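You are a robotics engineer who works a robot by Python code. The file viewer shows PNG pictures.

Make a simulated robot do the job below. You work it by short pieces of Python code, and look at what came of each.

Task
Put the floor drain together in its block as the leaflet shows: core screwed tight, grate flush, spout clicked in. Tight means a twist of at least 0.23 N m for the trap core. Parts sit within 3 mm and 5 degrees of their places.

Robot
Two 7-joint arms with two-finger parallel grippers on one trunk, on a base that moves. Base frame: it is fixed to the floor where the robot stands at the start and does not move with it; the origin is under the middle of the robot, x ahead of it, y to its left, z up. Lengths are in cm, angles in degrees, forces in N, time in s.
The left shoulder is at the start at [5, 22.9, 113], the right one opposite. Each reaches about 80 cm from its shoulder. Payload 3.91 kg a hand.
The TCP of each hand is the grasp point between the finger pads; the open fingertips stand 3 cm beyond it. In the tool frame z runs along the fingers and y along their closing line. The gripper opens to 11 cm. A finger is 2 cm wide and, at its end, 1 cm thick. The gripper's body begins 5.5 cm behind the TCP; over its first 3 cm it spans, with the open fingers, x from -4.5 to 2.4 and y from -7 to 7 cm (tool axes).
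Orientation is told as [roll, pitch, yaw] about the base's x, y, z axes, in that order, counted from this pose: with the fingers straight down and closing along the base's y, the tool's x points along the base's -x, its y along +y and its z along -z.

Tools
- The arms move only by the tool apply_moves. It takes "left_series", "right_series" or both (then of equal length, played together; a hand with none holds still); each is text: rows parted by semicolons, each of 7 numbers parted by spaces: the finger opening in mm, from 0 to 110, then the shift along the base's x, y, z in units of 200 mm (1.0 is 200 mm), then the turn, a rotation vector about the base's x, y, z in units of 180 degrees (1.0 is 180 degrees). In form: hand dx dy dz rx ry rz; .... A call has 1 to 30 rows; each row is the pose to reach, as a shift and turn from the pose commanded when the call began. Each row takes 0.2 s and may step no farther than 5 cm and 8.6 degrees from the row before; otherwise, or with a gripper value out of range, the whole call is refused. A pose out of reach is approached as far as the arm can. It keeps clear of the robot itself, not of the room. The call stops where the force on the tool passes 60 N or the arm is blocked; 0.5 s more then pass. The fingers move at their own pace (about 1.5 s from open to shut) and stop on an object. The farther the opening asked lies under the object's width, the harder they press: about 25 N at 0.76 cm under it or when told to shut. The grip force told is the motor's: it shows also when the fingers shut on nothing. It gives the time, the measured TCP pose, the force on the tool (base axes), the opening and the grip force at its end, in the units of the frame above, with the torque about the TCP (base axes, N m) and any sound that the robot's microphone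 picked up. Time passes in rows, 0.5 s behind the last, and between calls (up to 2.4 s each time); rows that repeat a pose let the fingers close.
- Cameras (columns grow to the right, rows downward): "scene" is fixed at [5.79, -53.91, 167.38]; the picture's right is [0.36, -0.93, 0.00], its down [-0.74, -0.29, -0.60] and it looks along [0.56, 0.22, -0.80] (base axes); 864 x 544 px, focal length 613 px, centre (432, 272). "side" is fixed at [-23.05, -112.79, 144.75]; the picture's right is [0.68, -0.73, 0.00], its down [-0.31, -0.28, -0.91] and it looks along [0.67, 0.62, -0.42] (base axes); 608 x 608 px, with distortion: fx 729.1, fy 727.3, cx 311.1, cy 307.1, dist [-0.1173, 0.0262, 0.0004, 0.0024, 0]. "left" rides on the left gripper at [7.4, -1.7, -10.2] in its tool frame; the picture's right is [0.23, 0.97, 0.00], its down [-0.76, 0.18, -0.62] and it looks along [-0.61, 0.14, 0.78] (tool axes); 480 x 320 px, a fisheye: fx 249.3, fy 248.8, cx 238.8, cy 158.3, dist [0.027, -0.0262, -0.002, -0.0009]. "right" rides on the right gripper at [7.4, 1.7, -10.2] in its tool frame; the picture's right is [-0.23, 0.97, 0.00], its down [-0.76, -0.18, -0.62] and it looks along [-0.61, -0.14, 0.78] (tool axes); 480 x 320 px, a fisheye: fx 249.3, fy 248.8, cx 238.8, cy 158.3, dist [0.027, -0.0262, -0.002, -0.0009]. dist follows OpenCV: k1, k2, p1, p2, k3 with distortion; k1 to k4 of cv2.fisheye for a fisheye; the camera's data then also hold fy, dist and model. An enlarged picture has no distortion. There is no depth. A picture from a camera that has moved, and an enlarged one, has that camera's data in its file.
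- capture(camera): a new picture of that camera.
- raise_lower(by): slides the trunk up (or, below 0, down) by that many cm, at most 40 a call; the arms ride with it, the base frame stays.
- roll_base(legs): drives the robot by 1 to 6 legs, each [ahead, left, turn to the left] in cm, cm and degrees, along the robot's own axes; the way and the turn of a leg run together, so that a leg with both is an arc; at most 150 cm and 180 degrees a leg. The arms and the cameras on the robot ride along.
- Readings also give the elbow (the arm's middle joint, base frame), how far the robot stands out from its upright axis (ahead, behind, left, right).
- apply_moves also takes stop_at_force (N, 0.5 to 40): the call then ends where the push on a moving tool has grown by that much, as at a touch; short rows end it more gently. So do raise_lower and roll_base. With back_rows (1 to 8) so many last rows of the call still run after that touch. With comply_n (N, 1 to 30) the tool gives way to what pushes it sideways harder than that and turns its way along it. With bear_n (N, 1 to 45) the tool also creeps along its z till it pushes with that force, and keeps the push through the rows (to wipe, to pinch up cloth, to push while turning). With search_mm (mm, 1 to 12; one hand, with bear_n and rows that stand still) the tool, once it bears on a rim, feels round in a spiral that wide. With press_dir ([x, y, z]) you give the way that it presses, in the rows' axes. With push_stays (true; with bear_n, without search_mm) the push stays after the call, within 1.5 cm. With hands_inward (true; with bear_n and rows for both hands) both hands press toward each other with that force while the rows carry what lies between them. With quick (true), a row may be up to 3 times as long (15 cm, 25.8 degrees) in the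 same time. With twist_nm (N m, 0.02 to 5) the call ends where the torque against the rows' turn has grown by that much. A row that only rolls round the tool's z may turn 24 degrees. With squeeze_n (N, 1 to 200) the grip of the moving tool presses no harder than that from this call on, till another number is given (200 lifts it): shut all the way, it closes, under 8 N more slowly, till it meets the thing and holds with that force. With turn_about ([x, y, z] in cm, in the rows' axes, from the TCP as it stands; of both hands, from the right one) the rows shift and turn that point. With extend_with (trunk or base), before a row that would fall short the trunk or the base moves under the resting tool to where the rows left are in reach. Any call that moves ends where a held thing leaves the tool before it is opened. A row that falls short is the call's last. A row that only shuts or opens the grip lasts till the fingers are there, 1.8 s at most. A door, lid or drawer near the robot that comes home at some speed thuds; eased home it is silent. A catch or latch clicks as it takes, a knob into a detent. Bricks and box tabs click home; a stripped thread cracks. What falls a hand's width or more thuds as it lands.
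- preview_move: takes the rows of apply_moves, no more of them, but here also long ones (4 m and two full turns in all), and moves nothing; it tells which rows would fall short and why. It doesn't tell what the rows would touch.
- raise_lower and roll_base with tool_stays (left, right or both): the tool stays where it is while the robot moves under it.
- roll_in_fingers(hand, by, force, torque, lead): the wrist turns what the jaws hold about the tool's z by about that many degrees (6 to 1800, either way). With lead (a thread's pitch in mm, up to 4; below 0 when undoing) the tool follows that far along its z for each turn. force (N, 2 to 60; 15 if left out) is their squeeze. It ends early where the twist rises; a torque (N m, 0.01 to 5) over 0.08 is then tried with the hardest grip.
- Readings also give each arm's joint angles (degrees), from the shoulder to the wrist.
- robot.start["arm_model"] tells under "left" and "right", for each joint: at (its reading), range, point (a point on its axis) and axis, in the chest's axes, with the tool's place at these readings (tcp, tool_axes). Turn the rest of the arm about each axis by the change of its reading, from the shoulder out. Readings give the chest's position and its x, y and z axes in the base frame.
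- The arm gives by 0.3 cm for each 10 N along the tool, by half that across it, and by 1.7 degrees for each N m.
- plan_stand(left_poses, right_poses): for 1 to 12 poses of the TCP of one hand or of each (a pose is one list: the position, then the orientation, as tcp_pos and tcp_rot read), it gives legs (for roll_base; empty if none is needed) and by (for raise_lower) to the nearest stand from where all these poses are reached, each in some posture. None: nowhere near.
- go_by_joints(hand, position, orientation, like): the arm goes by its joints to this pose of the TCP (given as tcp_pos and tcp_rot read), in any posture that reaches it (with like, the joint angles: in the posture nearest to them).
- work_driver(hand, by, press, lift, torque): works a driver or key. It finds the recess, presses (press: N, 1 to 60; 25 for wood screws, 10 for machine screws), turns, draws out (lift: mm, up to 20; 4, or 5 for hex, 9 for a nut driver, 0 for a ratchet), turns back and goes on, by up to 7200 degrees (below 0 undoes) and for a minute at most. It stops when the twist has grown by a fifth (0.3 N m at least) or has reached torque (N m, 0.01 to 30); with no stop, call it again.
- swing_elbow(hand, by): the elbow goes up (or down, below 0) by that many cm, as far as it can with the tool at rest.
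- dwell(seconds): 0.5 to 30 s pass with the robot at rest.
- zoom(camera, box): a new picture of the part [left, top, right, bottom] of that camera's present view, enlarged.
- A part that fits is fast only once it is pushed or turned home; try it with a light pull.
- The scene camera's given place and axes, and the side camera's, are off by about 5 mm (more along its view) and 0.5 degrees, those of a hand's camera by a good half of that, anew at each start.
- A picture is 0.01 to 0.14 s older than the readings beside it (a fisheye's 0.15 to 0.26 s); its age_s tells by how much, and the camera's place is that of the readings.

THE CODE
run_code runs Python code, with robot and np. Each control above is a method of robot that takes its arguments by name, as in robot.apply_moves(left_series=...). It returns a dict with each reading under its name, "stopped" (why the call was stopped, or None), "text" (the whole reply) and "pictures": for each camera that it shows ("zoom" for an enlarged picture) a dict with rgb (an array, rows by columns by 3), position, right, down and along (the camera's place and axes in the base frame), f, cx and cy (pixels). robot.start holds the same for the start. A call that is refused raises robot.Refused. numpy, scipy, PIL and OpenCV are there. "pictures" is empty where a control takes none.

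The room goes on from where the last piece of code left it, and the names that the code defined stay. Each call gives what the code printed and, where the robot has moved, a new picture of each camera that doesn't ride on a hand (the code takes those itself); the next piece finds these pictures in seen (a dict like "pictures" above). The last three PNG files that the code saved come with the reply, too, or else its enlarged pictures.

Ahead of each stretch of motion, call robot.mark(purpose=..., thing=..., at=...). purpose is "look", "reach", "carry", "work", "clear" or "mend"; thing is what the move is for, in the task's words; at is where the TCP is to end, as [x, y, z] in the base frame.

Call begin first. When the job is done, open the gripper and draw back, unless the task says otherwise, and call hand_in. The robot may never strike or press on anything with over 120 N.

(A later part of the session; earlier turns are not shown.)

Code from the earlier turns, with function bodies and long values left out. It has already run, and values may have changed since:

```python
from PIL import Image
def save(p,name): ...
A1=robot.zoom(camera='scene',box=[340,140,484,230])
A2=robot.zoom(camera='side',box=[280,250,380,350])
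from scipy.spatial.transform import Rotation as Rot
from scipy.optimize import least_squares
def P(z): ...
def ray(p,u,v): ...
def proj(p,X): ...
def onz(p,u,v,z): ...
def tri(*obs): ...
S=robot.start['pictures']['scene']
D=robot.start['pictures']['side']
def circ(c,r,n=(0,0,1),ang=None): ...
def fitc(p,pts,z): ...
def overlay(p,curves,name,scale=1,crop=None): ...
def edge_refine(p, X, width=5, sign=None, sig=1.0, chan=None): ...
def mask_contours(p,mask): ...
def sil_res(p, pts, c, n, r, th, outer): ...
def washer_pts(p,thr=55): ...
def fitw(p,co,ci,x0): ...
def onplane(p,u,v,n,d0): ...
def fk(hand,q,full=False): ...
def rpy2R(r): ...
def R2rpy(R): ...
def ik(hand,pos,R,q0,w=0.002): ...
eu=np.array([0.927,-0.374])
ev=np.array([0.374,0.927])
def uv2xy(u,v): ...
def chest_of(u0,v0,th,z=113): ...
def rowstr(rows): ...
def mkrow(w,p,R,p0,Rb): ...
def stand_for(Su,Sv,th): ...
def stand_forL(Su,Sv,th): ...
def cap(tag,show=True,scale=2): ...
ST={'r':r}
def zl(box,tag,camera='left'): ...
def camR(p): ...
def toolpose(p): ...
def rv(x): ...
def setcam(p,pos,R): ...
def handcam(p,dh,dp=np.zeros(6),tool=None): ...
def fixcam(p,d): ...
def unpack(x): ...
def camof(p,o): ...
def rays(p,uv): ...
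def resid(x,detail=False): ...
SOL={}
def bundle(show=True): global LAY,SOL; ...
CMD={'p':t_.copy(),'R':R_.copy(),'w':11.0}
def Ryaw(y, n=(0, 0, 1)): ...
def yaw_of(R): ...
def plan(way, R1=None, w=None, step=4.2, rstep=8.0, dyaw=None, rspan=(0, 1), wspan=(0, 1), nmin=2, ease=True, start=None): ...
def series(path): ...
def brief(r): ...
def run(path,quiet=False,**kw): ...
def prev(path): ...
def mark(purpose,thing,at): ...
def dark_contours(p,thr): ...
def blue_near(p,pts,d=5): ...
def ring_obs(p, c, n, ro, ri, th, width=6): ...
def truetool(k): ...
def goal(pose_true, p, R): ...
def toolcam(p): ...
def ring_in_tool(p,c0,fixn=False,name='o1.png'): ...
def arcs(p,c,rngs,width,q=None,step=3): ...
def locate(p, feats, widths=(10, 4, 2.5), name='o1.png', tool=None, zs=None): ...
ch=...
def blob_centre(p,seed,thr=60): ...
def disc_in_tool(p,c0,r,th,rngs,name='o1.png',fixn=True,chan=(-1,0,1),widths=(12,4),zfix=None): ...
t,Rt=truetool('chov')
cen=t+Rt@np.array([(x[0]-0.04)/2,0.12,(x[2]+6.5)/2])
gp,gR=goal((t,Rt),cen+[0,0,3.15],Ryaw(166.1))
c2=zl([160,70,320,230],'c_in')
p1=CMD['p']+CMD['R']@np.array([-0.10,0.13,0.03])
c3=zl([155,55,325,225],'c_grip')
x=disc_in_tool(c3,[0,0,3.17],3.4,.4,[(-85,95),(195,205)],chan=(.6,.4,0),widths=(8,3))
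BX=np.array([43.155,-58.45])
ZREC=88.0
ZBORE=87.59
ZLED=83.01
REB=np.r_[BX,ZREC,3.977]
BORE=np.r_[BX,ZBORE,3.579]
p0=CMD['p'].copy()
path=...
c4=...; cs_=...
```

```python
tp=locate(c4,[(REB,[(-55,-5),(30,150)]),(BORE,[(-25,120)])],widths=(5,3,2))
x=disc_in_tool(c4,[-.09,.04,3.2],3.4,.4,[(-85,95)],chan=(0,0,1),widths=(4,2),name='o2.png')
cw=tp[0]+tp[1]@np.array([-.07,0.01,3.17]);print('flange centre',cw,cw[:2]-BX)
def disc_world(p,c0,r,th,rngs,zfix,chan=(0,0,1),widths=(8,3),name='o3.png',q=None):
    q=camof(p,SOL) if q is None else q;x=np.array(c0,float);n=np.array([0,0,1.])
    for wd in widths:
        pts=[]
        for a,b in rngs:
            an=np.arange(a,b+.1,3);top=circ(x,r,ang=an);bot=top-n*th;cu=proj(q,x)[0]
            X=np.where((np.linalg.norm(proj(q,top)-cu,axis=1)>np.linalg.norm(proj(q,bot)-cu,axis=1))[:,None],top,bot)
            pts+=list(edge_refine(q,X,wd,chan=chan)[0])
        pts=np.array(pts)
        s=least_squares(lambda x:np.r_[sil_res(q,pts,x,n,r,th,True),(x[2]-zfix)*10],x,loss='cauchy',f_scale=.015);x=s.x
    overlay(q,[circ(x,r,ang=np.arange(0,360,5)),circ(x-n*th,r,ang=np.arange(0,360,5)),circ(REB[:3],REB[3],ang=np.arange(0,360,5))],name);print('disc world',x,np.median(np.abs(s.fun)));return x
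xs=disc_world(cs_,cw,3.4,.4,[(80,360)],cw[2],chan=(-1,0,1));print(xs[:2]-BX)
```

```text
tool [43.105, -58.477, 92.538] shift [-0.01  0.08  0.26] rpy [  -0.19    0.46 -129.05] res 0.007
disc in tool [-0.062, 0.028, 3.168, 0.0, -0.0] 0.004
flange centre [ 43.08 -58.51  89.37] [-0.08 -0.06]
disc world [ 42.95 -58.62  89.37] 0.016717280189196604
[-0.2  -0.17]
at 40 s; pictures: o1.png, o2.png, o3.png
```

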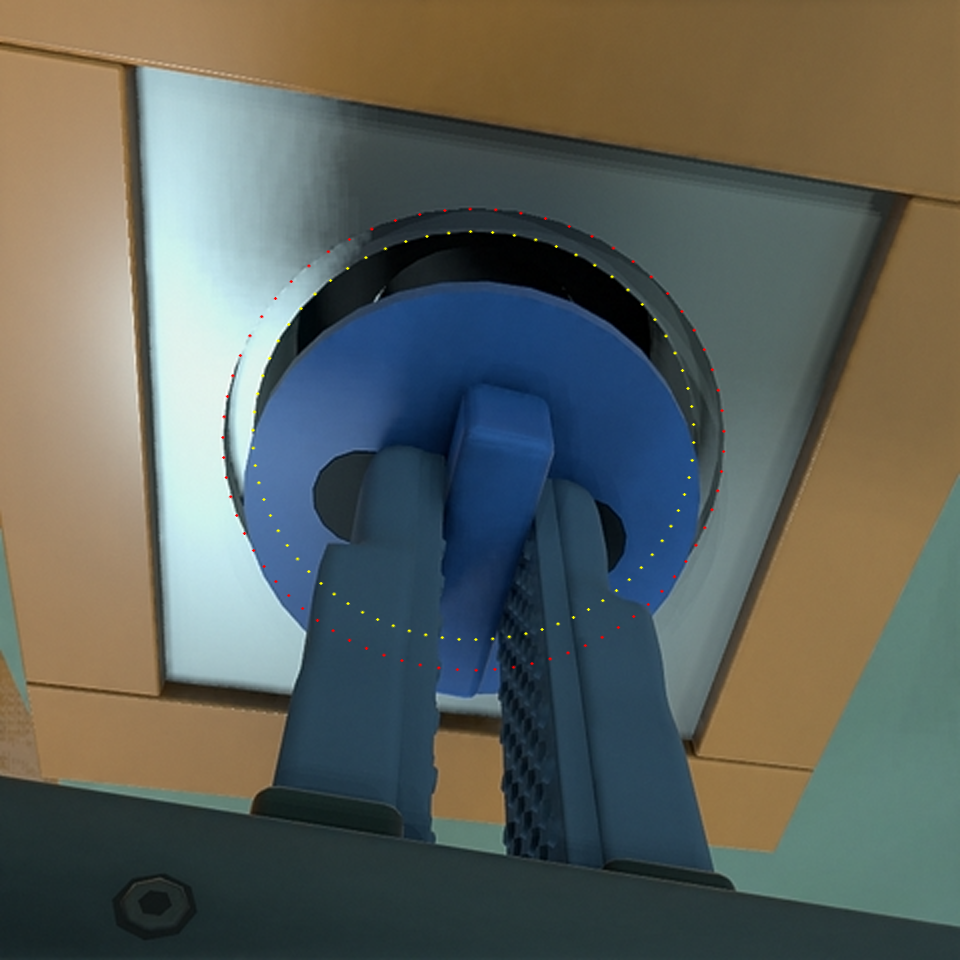

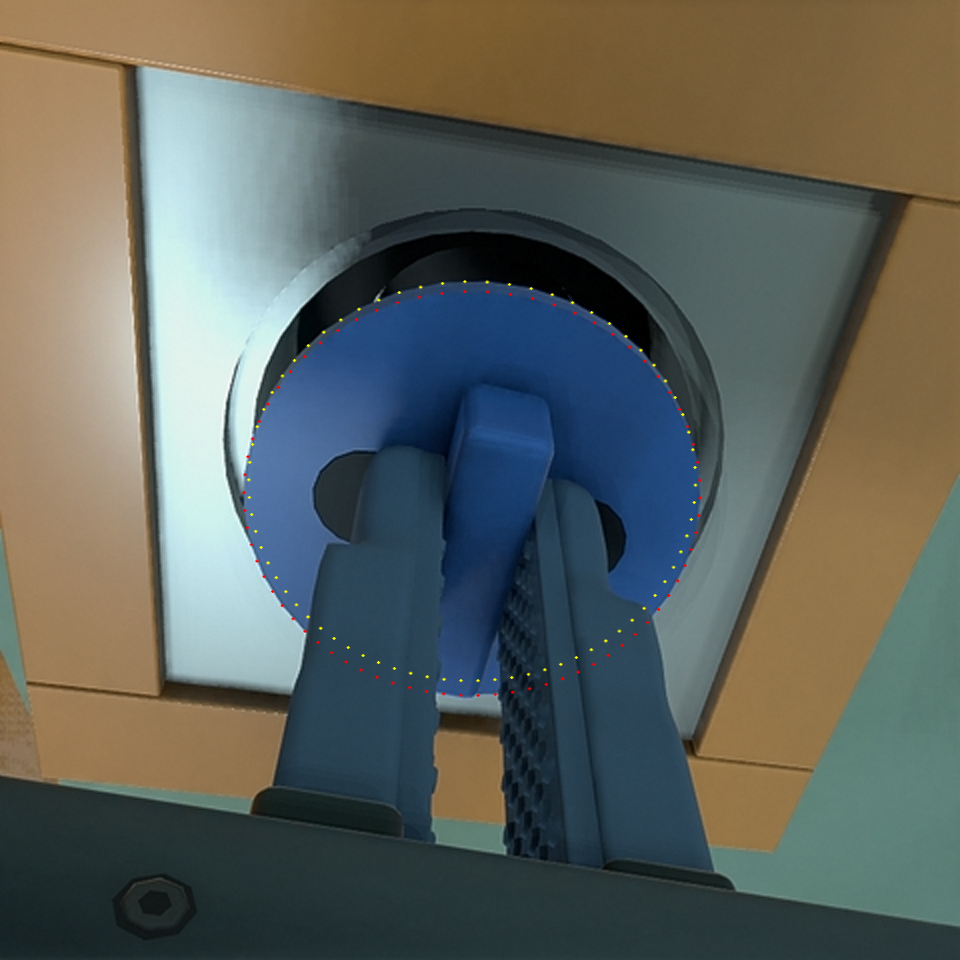

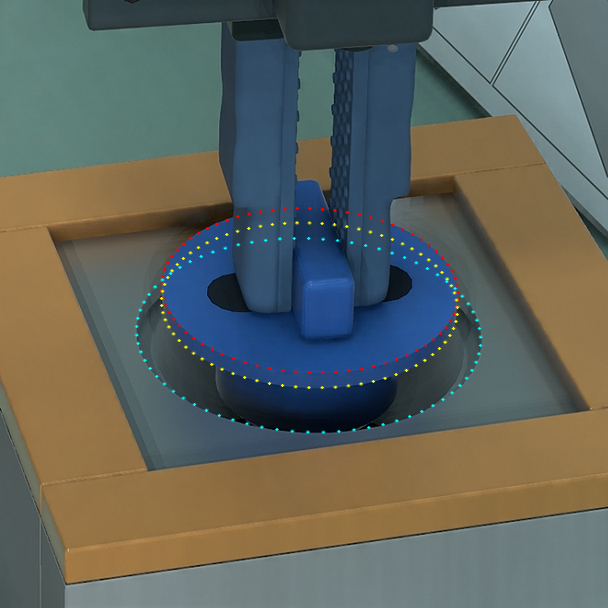

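```python
cin=np.array([-.06,0.0,3.17])
ttrue=np.array([BX[0]-.10,BX[1]-.09,89.29])-tp[1]@cin
Rg=Ryaw(231)
gp,gR=goal((ttrue,tp[1]),np.r_[BX,89.29]-Rg@cin,Rg);print(gp-CMD['p'])
zs=[-0.3,-0.8,-1.3,-1.8,-2.3,-2.7,-3.0]+list(-3.0-0.17*np.arange(1,14))
path=[(0,gp+[0,0,z],gR) for z in zs]
r=run(path,stop_at_force=4)
c5=zl([130,60,350,280],'c_touch')
tp=locate(c5,[(REB,[(-75,-5),(30,170)]),(BORE,[(-45,140)])],widths=(8,3,2))
print('stub bottom z',tp[0][2]-5.94)
```

```text
[ 0.11  0.12 -0.  ]
{'t': 43.9, 'stopped': "stopped in row 19 (left hand): the force on the tool changed by as much as was asked; the commanded pose now lies on the row's line, as far along as the tool got", 'tcp_pos': [43.21, -58.43, 87.25], 'tcp_rot': [-0.2, -0.5, -129.3], 'wrist_force': [-3.3, -1.7, 0.7], 'ft_torque': [-0.04, 0.08, -0.01], 'gripper_width': 1.11, 'finger_force': 25.0, 'joint angles': [93.0, 10.5, -107.9, 68.0, -80.2, 74.6, 161.9], 'elbow': [52.22, -30.81, 113.76]}
  > left joints allow a turn about the tool's z of: [330.0, -10.0]
  > stopped in row 19 (left hand): the force on the tool changed by as much as was asked; the commanded pose now lies on the row's line, as far along as the tool got
  cmd [ 43.21 -58.43  87.25] meas-cmd [0. 0. 0.] [0. 0. 0.]
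tool [43.201, -58.391, 87.449] shift [0.01 0.09 0.09] rpy [  -0.17   -0.49 -129.18] res 0.006
stub bottom z 81.50931392991419
at 44 s; pictures: scene, side, o1.png
```

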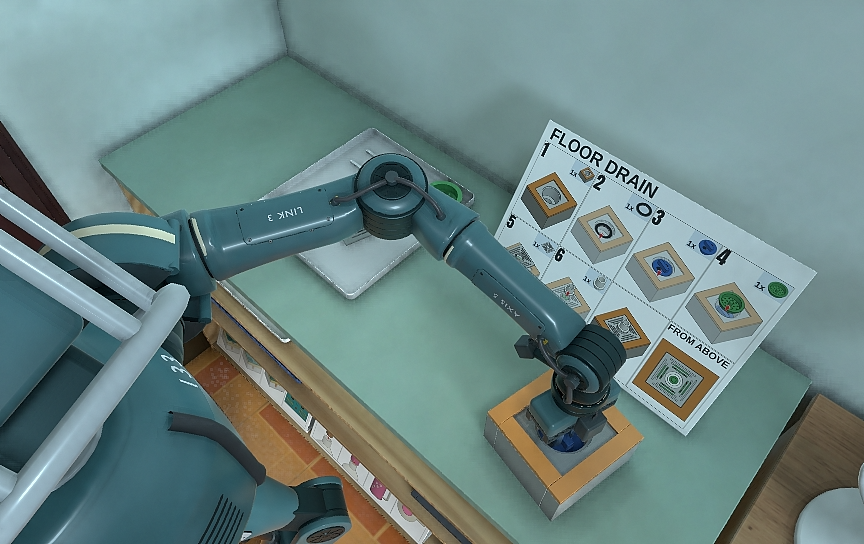

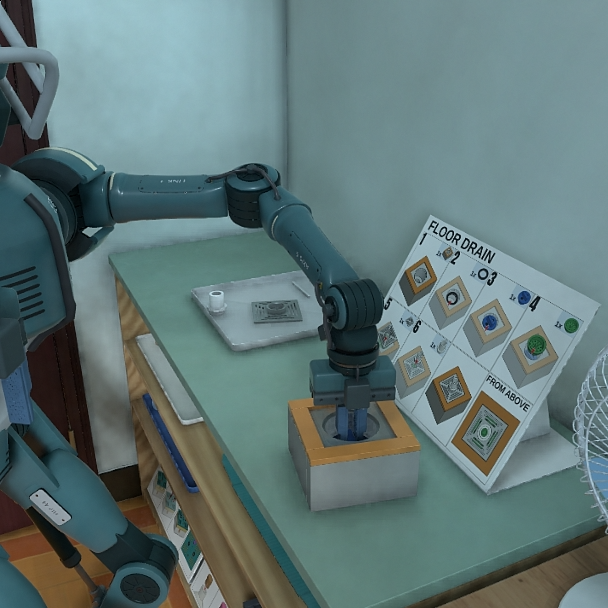

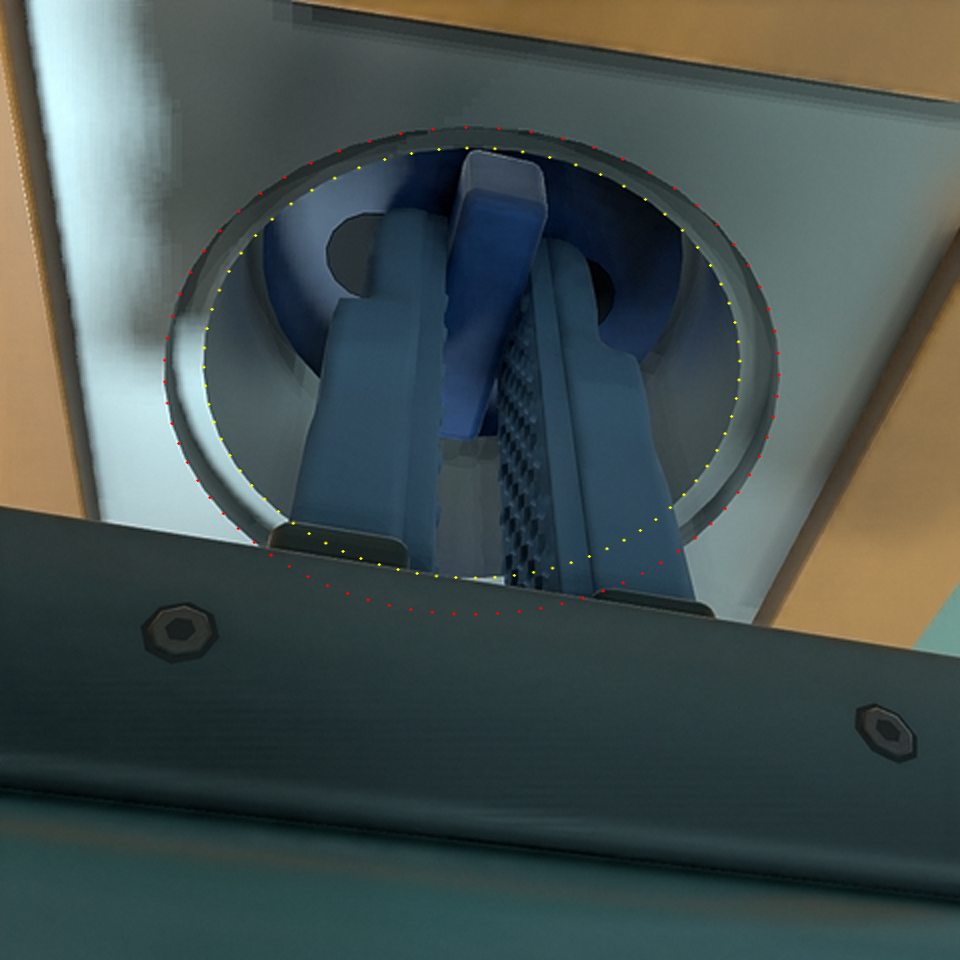

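```python
CMD['R']=gR.copy()
def Rz(a): return Rot.from_euler('z',a,degrees=True).as_matrix()
def turnrows(angs,w=0,shift=(0,0,0)):
    return rowstr([[w*10,*(np.array(shift)/20),0,0,a/180] for a in angs])
def turn(angs,w=0,shift=(0,0,0),**kw):
    j0=ST['r']['left_joint angles'][6];z0=ST['r']['left_tcp_pos'][2]
    r=robot.apply_moves(left_series=turnrows(angs,w,shift),**kw);ST['r']=r;brief(r)
    dj=r['left_joint angles'][6]-j0;print('  turned',round(dj,1),'dz',round(r['left_tcp_pos'][2]-z0,2))
    CMD['R']=Rz(dj if r['stopped'] else angs[-1])@CMD['R'];CMD['p']=np.array(r['left_tcp_pos']);CMD['w']=w
    return r
off=CMD['R']@np.array([-.05,0,3.17])
angs=-np.cumsum([6]+[11]*29)
mark('work','trap core',np.r_[BX,87.0])
try:
    r=turn(angs,shift=(-0.04,-0.02,0),bear_n=5,twist_nm=0.12,turn_about=[float(off[0]),float(off[1]),0.0])
except robot.Refused as e:
    print('refused',e)
```

```text
{'t': 50.3, 'stopped': None, 'tcp_pos': [43.09, -58.44, 87.04], 'tcp_rot': [0.0, -0.3, -93.9], 'wrist_force': [-2.8, -1.6, 3.8], 'ft_torque': [0.02, -0.01, 0.07], 'gripper_width': 1.11, 'finger_force': 24.6, 'joint angles': [87.4, 11.5, -99.1, 67.9, -88.8, 79.8, -162.0], 'elbow': [52.2, -30.04, 110.93]}
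  > left joints allow a turn about the tool's z of: [10.0, -330.0]
  turned -323.9 dz -0.21
at 50 s; pictures: scene, side
```

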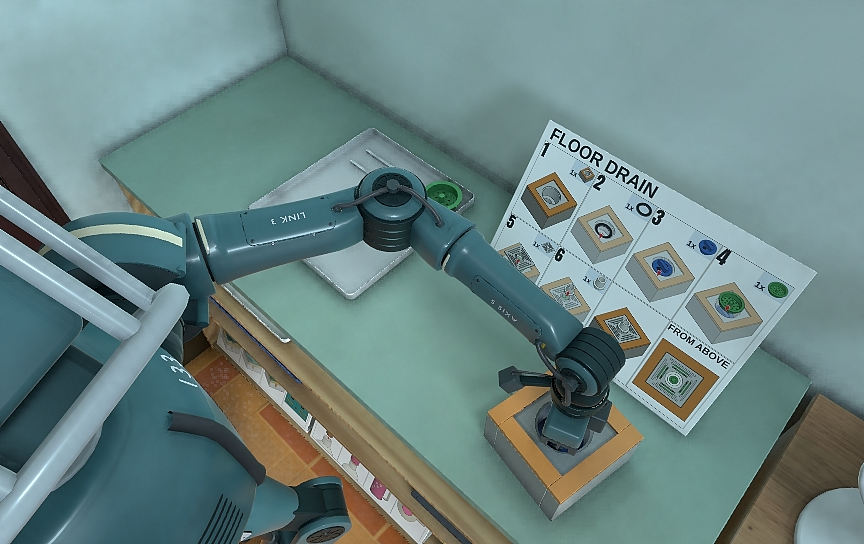

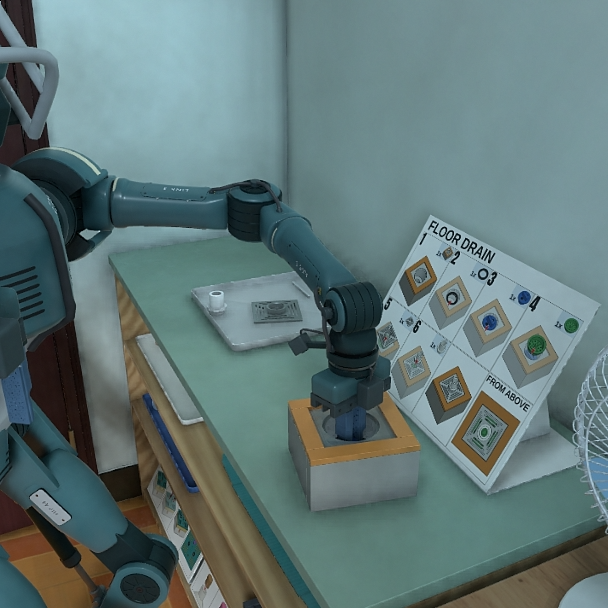

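```python
c6=zl([130,60,350,280],'c_t1')
cd=yaw_of(CMD['R'])+180
tp=locate(c6,[(REB,[(cd-125,cd+120)]),(BORE,[(cd-95,cd+90)])],widths=(8,3,2))
d=c6['rgb'].astype(float)-c5['rgb'].astype(float)
Image.fromarray(np.hstack([np.clip((p['rgb'][40:260,110:370]/255.)**0.6*255,0,255).astype(np.uint8) for p in (c5,c6)])).resize((1300,550),Image.LANCZOS).save('o2.png')
```

```text
tool [43.156, -58.382, 87.088] shift [0.   0.05 0.11] rpy [ -0.02  -0.28 -93.85] res 0.005
at 50 s; pictures: o1.png, o2.png
```

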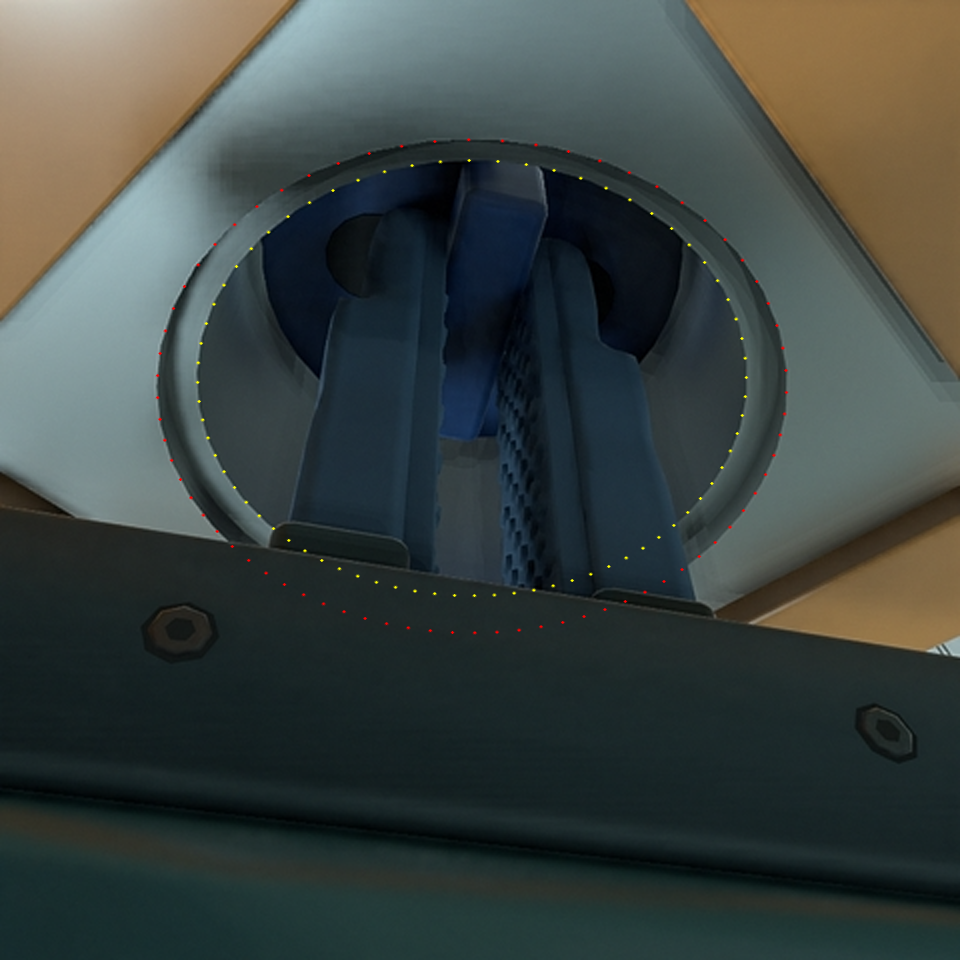

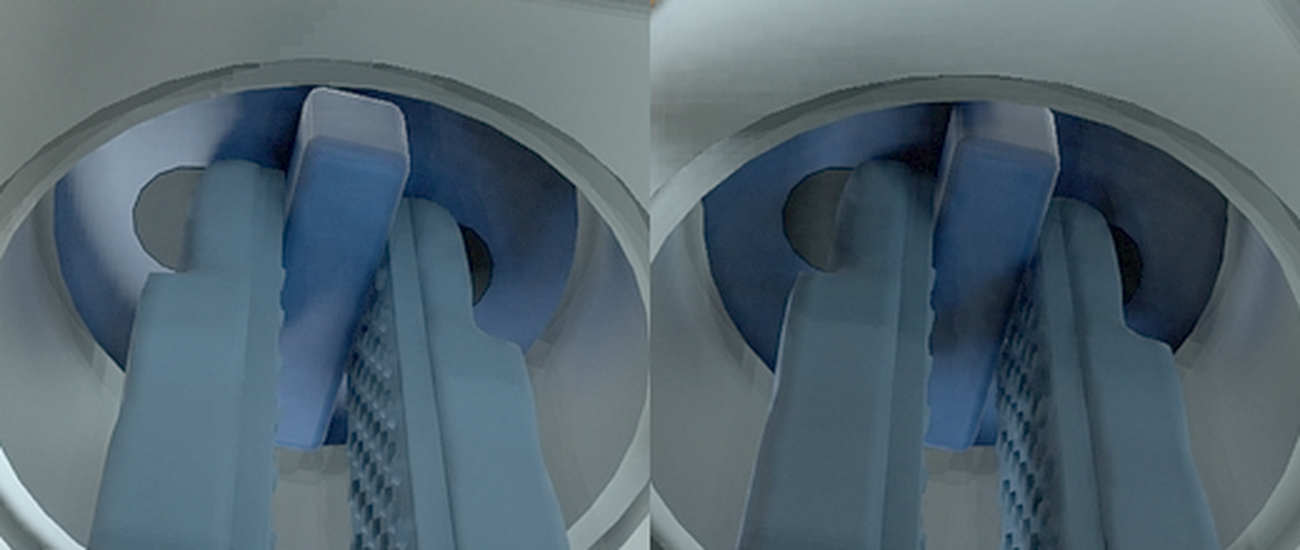

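```python
p0=CMD['p'].copy();R0_=CMD['R'].copy();sh=np.array([-0.04,-0.09,0.0])
path=[(2.2,p0,R0_),(2.2,p0+sh*.5+[0,0,1.1],R0_),(2.2,p0+sh+[0,0,2.1],R0_)]
for a in np.cumsum([14,22,23.5,23.5,23.5,23.5,23,17,10]): path.append((2.2,p0+sh+[0,0,2.1],Rz(a)@R0_))
R1_=path[-1][2]
path+=[(2.2,p0+sh+[0,0,1.3],R1_),(2.2,p0+sh+[0,0,0.5],R1_),(2.2,p0+sh+[0,0,0.08],R1_)]
mark('work','trap core',np.r_[BX,87.0])
r=run(path)
c7=zl([130,60,350,280],'c_re')
cd=yaw_of(CMD['R'])+180
tp=locate(c7,[(REB,[(cd-125,cd+120)]),(BORE,[(cd-95,cd+90)])],widths=(8,3,2))
```

```text
{'t': 54.2, 'stopped': None, 'tcp_pos': [43.12, -58.47, 87.0], 'tcp_rot': [0.0, 0.0, 86.0], 'wrist_force': [-0.4, -0.1, 1.4], 'ft_torque': [-0.01, -0.06, 0.0], 'gripper_width': 2.19, 'finger_force': 0.0, 'joint angles': [88.5, 11.0, -101.0, 67.4, -86.9, 79.1, 17.6], 'elbow': [52.17, -30.15, 111.81]}
  > left joints allow a turn about the tool's z of: [190.0, -150.0]
  cmd [ 43.05 -58.53  87.12] meas-cmd [ 0.07  0.06 -0.12] [-0.47 -0.15 -0.05]
tool [43.207, -58.455, 87.39] shift [0.09 0.   0.35] rpy [-0.02  0.01 86.07] res 0.006
at 54 s; pictures: scene, side, o1.png
```

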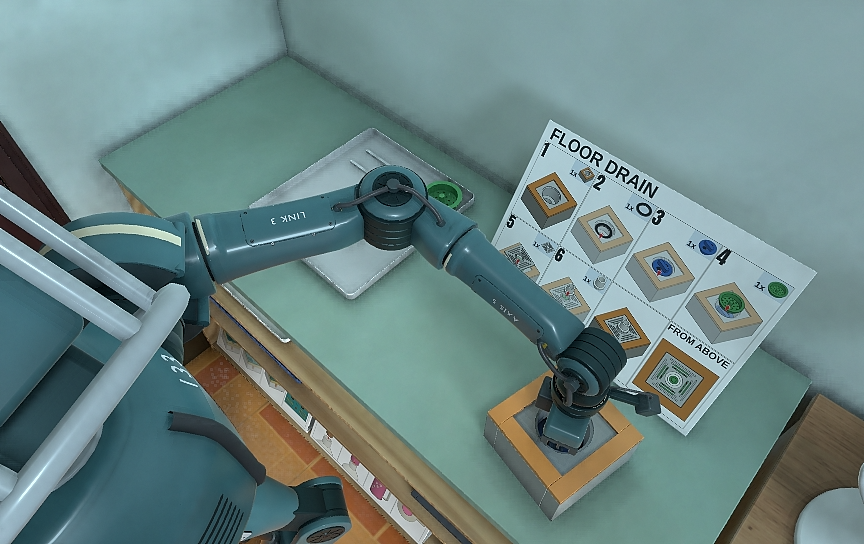

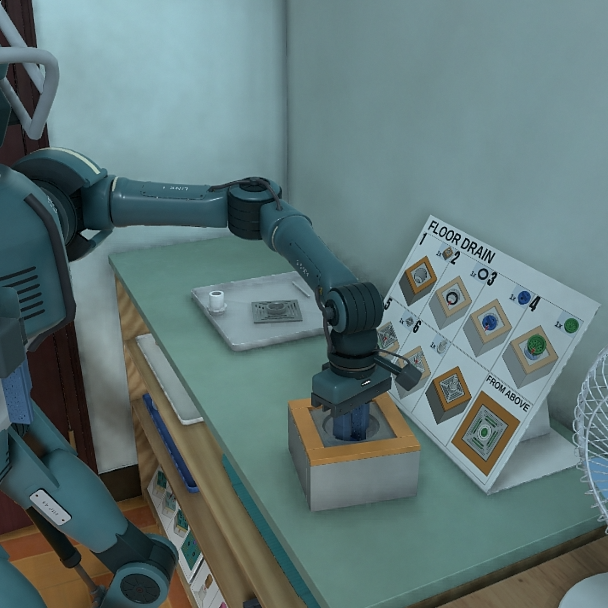

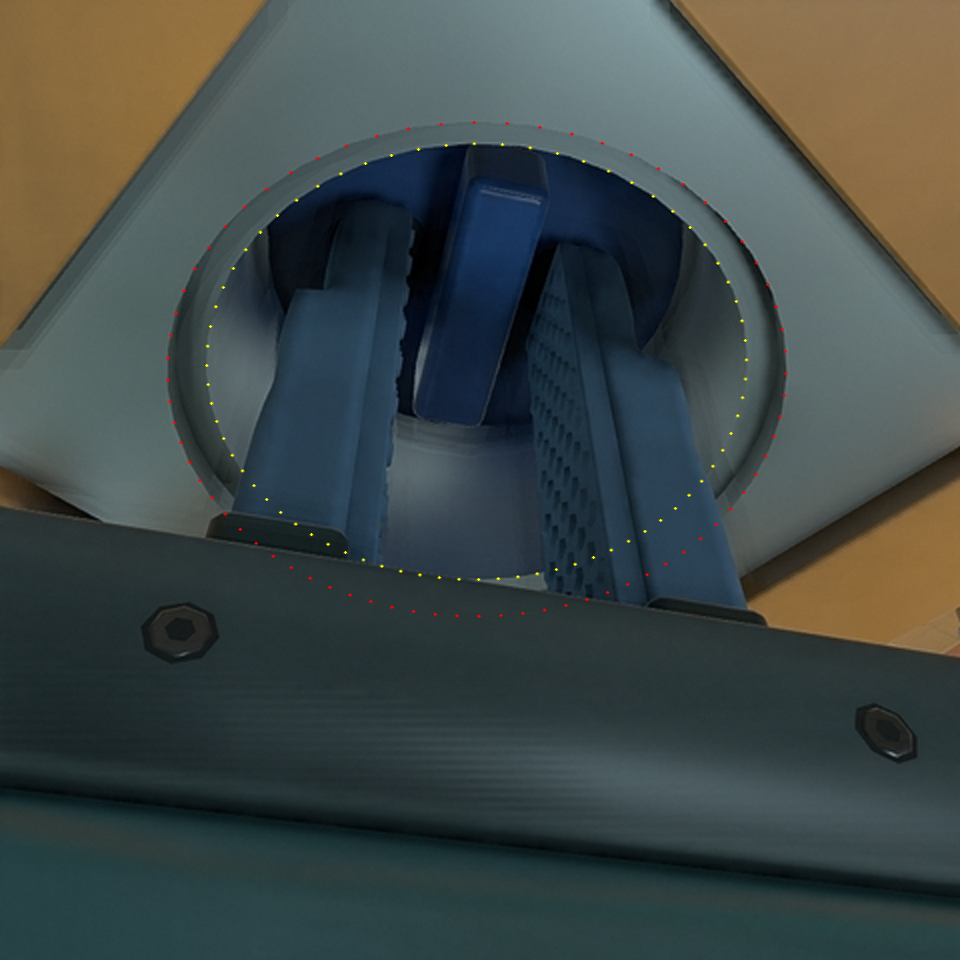

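```python
p1=CMD['p']+[-0.04,0,-0.15]
r=run([(1.7,p1,CMD['R']),(0,p1,CMD['R'])])
angs=-np.cumsum([5]+[6]*29)
r=turn(angs,bear_n=4,twist_nm=0.28)
```

```text
{'t': 54.8, 'stopped': None, 'tcp_pos': [43.02, -58.49, 86.96], 'tcp_rot': [0.1, 0.0, 86.0], 'wrist_force': [-0.4, 0.7, 7.7], 'ft_torque': [0.07, 0.0, 0.01], 'gripper_width': 1.11, 'finger_force': 24.4, 'joint angles': [88.5, 11.0, -101.0, 67.3, -87.0, 79.0, 17.5], 'elbow': [52.27, -30.26, 111.6]}
  > left joints allow a turn about the tool's z of: [190.0, -150.0]
  cmd [ 43.01 -58.53  86.97] meas-cmd [ 0.01  0.04 -0.01] [-0.47 -0.05 -0.05]
{'t': 56.5, 'stopped': 'stopped in row 5 (left hand): the torque grew by the amount asked; the commanded pose is now the measured one', 'tcp_pos': [43.02, -58.5, 86.93], 'tcp_rot': [0.0, 0.2, 62.6], 'wrist_force': [0.8, -1.5, -0.9], 'ft_torque': [0.0, -0.05, -0.26], 'gripper_width': 1.11, 'finger_force': 25.0, 'joint angles': [88.2, 11.1, -100.5, 67.6, -87.5, 79.3, -5.6], 'elbow': [52.27, -30.28, 111.3]}
  > left joints allow a turn about the tool's z of: [160.0, -180.0]
  > stopped in row 5 (left hand): the torque grew by the amount asked; the commanded pose is now the measured one
  turned -23.1 dz -0.03
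at 56 s; pictures: scene, side
```

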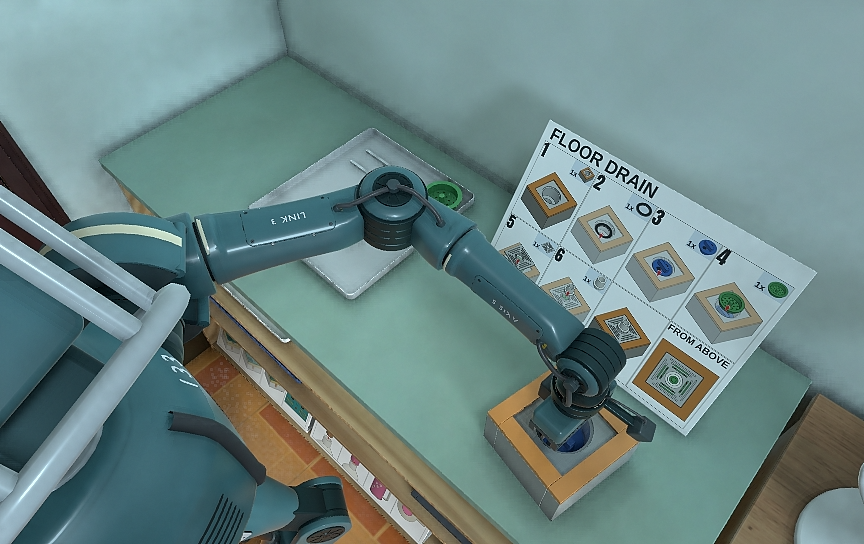

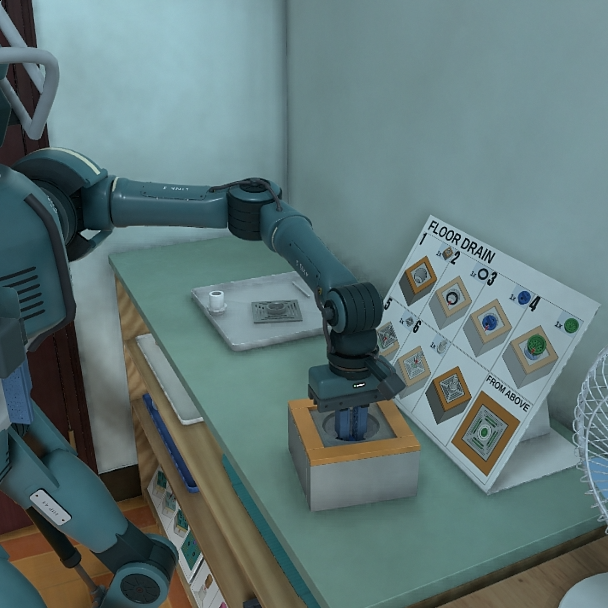

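```python
r=turn([-1,-2,-3,-4,-4,-4],twist_nm=0.7)
```

```text
{'t': 58.5, 'stopped': None, 'tcp_pos': [43.02, -58.5, 86.93], 'tcp_rot': [0.0, 0.2, 60.0], 'wrist_force': [0.0, 0.6, -0.6], 'ft_torque': [-0.04, 0.02, 0.36], 'gripper_width': 1.11, 'finger_force': 25.2, 'joint angles': [88.2, 11.1, -100.4, 67.5, -87.5, 79.3, -8.3], 'elbow': [52.27, -30.28, 111.3]}
  > left_mean force: [-0.01, 0.31, -0.18]
  > left joints allow a turn about the tool's z of: [160.0, -180.0]
  turned -2.7 dz 0.0
at 59 s; pictures: scene, side
```

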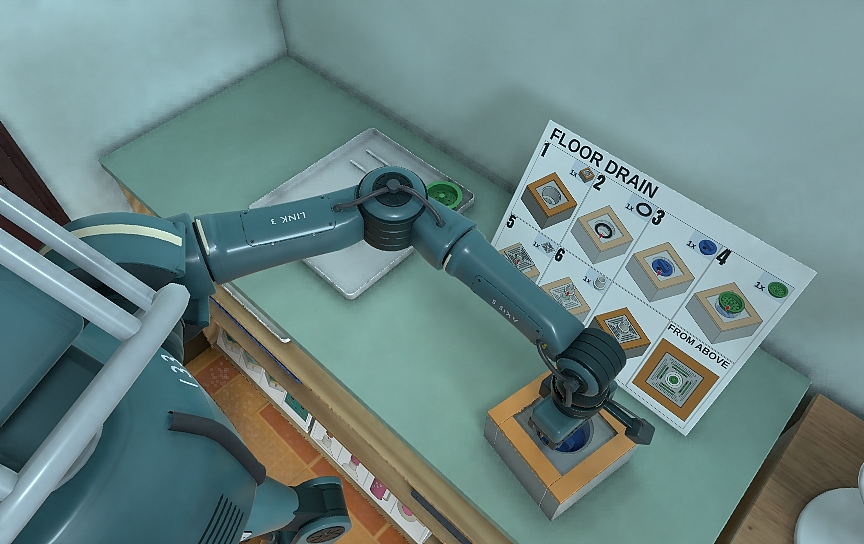

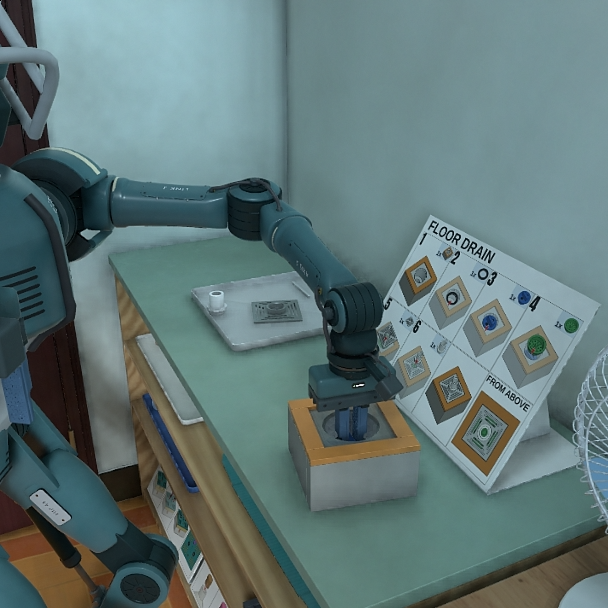

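```python
CMD['R']=Ryaw(59.4)@Rot.from_euler('y',0,degrees=True).as_matrix()
p0=CMD['p'].copy();R0_=CMD['R'].copy()
mark('clear','trap core',[p0[0],p0[1],94.5])
st=dict(p=p0,R=R0_,w=2.2)
path=[(2.2,p0,R0_)]+plan([p0+[0,0,7.6]],Ryaw(40),step=2.6,rspan=(0.4,1),start=st)
r=run(path)
c8=zl([160,40,320,200],'c_after')
tp=locate(c8,[(REB,[(100,340)]),(BORE,[(100,340)])],widths=(8,3,2))
Image.fromarray(np.clip((c8['rgb']/255.)**0.6*255,0,255).astype(np.uint8)).resize((960,960),Image.LANCZOS).save('o2.png')
qS=camof(S,SOL);qD=camof(D,SOL)
for uv in [(287,55),(400,122),(500,182),(810,380)]:
    X=onz(qS,*uv,80);print('wall',X,X[:2]@eu,X[:2]@ev)
print(SOL['Xl1'],SOL['Xl1'][:2]@eu,SOL['Xl1'][:2]@ev,SOL['Xpost'][:2]@eu,SOL['Xpost'][:2]@ev)
q1,q2=camof(A1,SOL),camof(A2,SOL)
for z in (82.4,82.5,82.6):
    print(fitc(q1,[(489,333),(608,247),(733,333),(612,423)],z),fitc(q1,[(514,335),(608,265),(707,335),(612,405)],z),fitc(q2,[(334,353),(448,305),(563,353),(448,401)],z))
print('holes',tri((q1,586,318),(q2,482,369)),tri((q1,625,316),(q2,507,380)))
```

```text
{'t': 60.6, 'stopped': None, 'tcp_pos': [43.16, -58.53, 94.58], 'tcp_rot': [0.2, 0.1, 39.8], 'wrist_force': [0.2, -0.2, -0.1], 'ft_torque': [0.01, 0.02, 0.02], 'gripper_width': 2.19, 'finger_force': 0.0, 'joint angles': [94.6, 12.1, -96.2, 69.0, -83.7, 86.8, -28.4], 'elbow': [52.47, -30.27, 115.06]}
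  > left joints allow a turn about the tool's z of: [140.0, -200.0]
  cmd [ 43.02 -58.5   94.53] meas-cmd [ 0.14 -0.03  0.05] [ 0.09  0.21 -0.2 ]
tool [43.204, -58.381, 94.562] shift [ 0.07  0.11 -0.05] rpy [ 0.2   0.1  39.77] res 0.006
wall [116.24  27.05  80.  ] 97.63487918732433 68.54719425307634
wall [102.83  -8.57  80.  ] 98.52538502717827 30.515281132057144
wall [ 92.87 -34.56  80.  ] 99.01817629098416 2.6975115102219394
wall [ 68.2  -93.12  80.  ] 98.05108239955183 -60.81742612564149
[ 81.79 -43.74 106.49] 92.18000748927504 -9.959675381883791 86.68604613041953 7.30777676341188
(array([ 83.09, -25.73,  82.4 ]), np.float64(7.8), 0.004) (array([ 83.06, -25.72,  82.4 ]), np.float64(6.18), 0.006) (array([ 83.01, -25.83,  82.4 ]), np.float64(7.82), 0.013)
(array([ 83.  , -25.76,  82.5 ]), np.float64(7.79), 0.004) (array([ 82.97, -25.76,  82.5 ]), np.float64(6.18), 0.006) (array([ 82.84, -25.97,  82.5 ]), np.float64(7.81), 0.013)
(array([ 82.91, -25.79,  82.6 ]), np.float64(7.78), 0.004) (array([ 82.88, -25.79,  82.6 ]), np.float64(6.17), 0.006) (array([ 82.67, -26.11,  82.6 ]), np.float64(7.8), 0.013)
holes (array([ 86.43, -24.02,  79.76]), [0.5, 0.5]) (array([ 86.84, -25.07,  79.64]), [0.28, 0.28])
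at 61 s; pictures: scene, side, o1.png, o2.png
```

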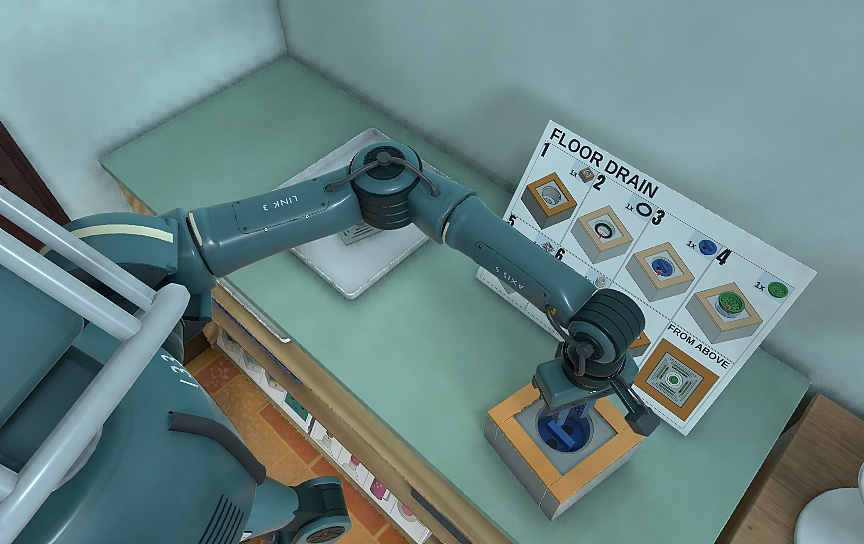

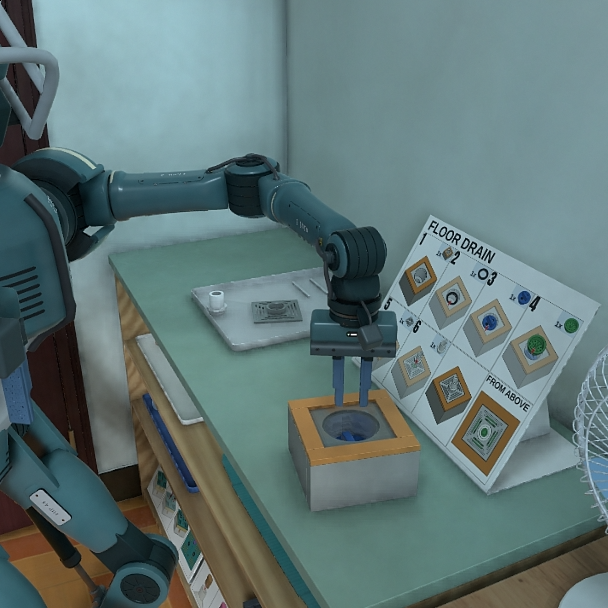

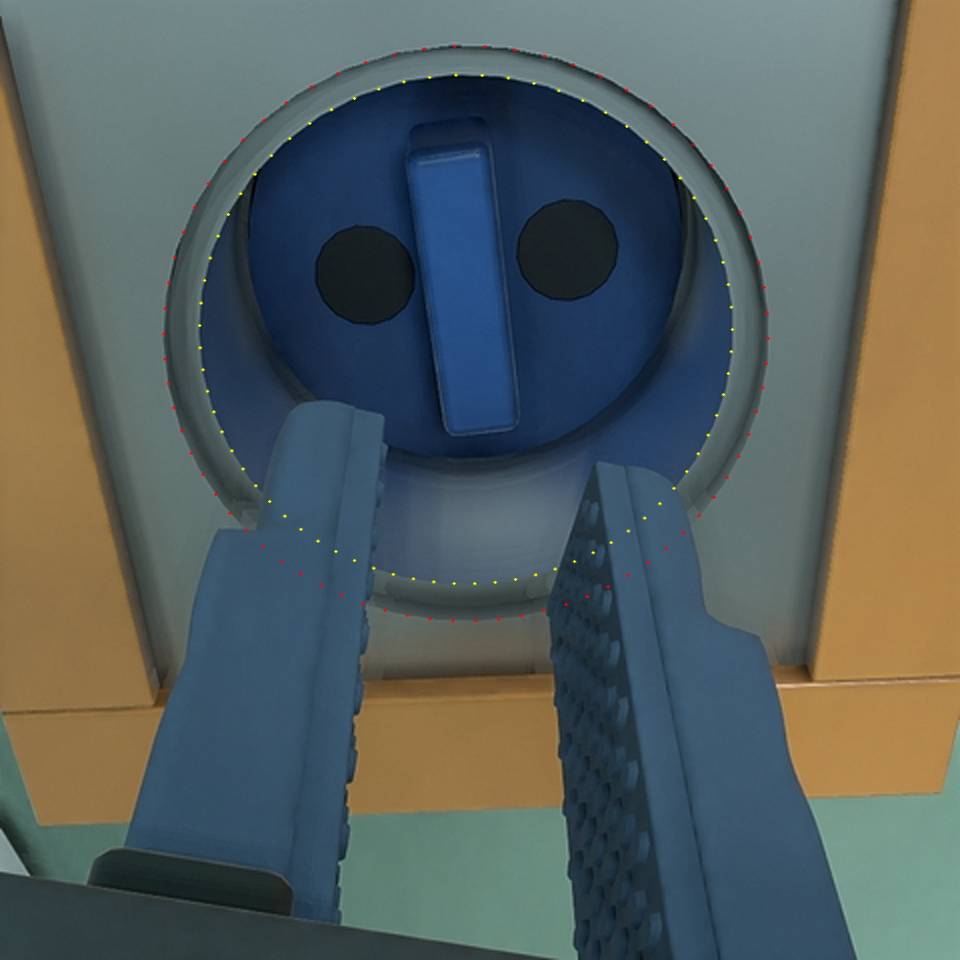

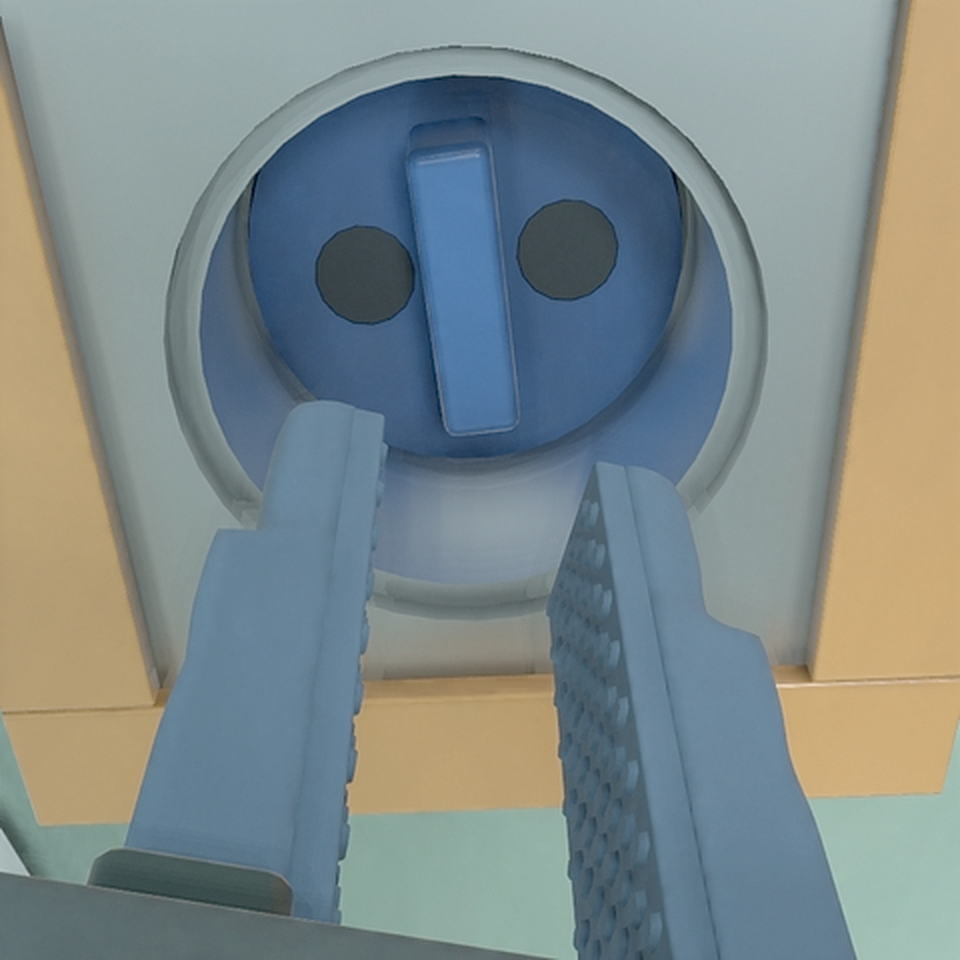

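```python
q=handcam(c8,SOL['hand'],tool=tp)
d1=blob_centre(c8,(182,137),58);d2=blob_centre(c8,(284,125),58);print(d1,d2)
for z in (83.7,83.8,83.9,84.0,84.2):
    a,b=onz(q,182.3,137.2,z),onz(q,283.7,124.7,z);print(z,(a+b)[:2]/2-BX,np.linalg.norm(a-b))
BK=np.array([83.15,-25.69]);ZRIM=82.32
path=plan([(47.5,-51.5,96),(66,-30,94.5),(79.5,-25.6,91.5),np.r_[BK,87.8]],Ryaw(25),w=2.8)
if prev(path):
    mark('reach','strainer basket',np.r_[BK,83.95])
    run(path)
    k1=zl([150,30,330,210],'k_hov')
    q=handcam(k1,SOL['hand'])
    overlay(q,[circ([*BK,ZRIM],3.9,ang=np.arange(0,360,5)),circ([*BK,ZRIM],3.09,ang=np.arange(0,360,5)),circ([*BK,82.28],.58,ang=np.arange(0,360,20))],'o1.png',scale=2)
```

```text
(np.float64(182.44782825761357), np.float64(137.10484273589614), 2003) (np.float64(283.1237011380505), np.float64(124.57248886689757), 2021)
83.7 [0.03 0.07] 3.2369772499245144
83.8 [0.01 0.04] 3.2216115960063596
83.9 [-0.01  0.01] 3.206245942088202
84.0 [-0.04 -0.02] 3.190880288170051
84.2 [-0.08 -0.07] 3.160148980333741
17 rows: every row is in reach
{'t': 64.6, 'stopped': None, 'tcp_pos': [83.38, -25.73, 87.78], 'tcp_rot': [0.0, 0.2, 24.6], 'wrist_force': [-1.7, -0.3, -1.1], 'ft_torque': [-0.02, 0.0, 0.03], 'gripper_width': 2.75, 'finger_force': 0.1, 'joint angles': [88.8, 63.4, -101.0, 57.2, -83.7, 79.6, -106.7], 'elbow': [62.5, -5.1, 111.91]}
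  > left joints allow a turn about the tool's z of: [60.0, -280.0]
  cmd [ 83.15 -25.69  87.8 ] meas-cmd [ 0.23 -0.04 -0.02] [-0.08  0.18 -0.4 ]
at 65 s; pictures: scene, side, o1.png
```

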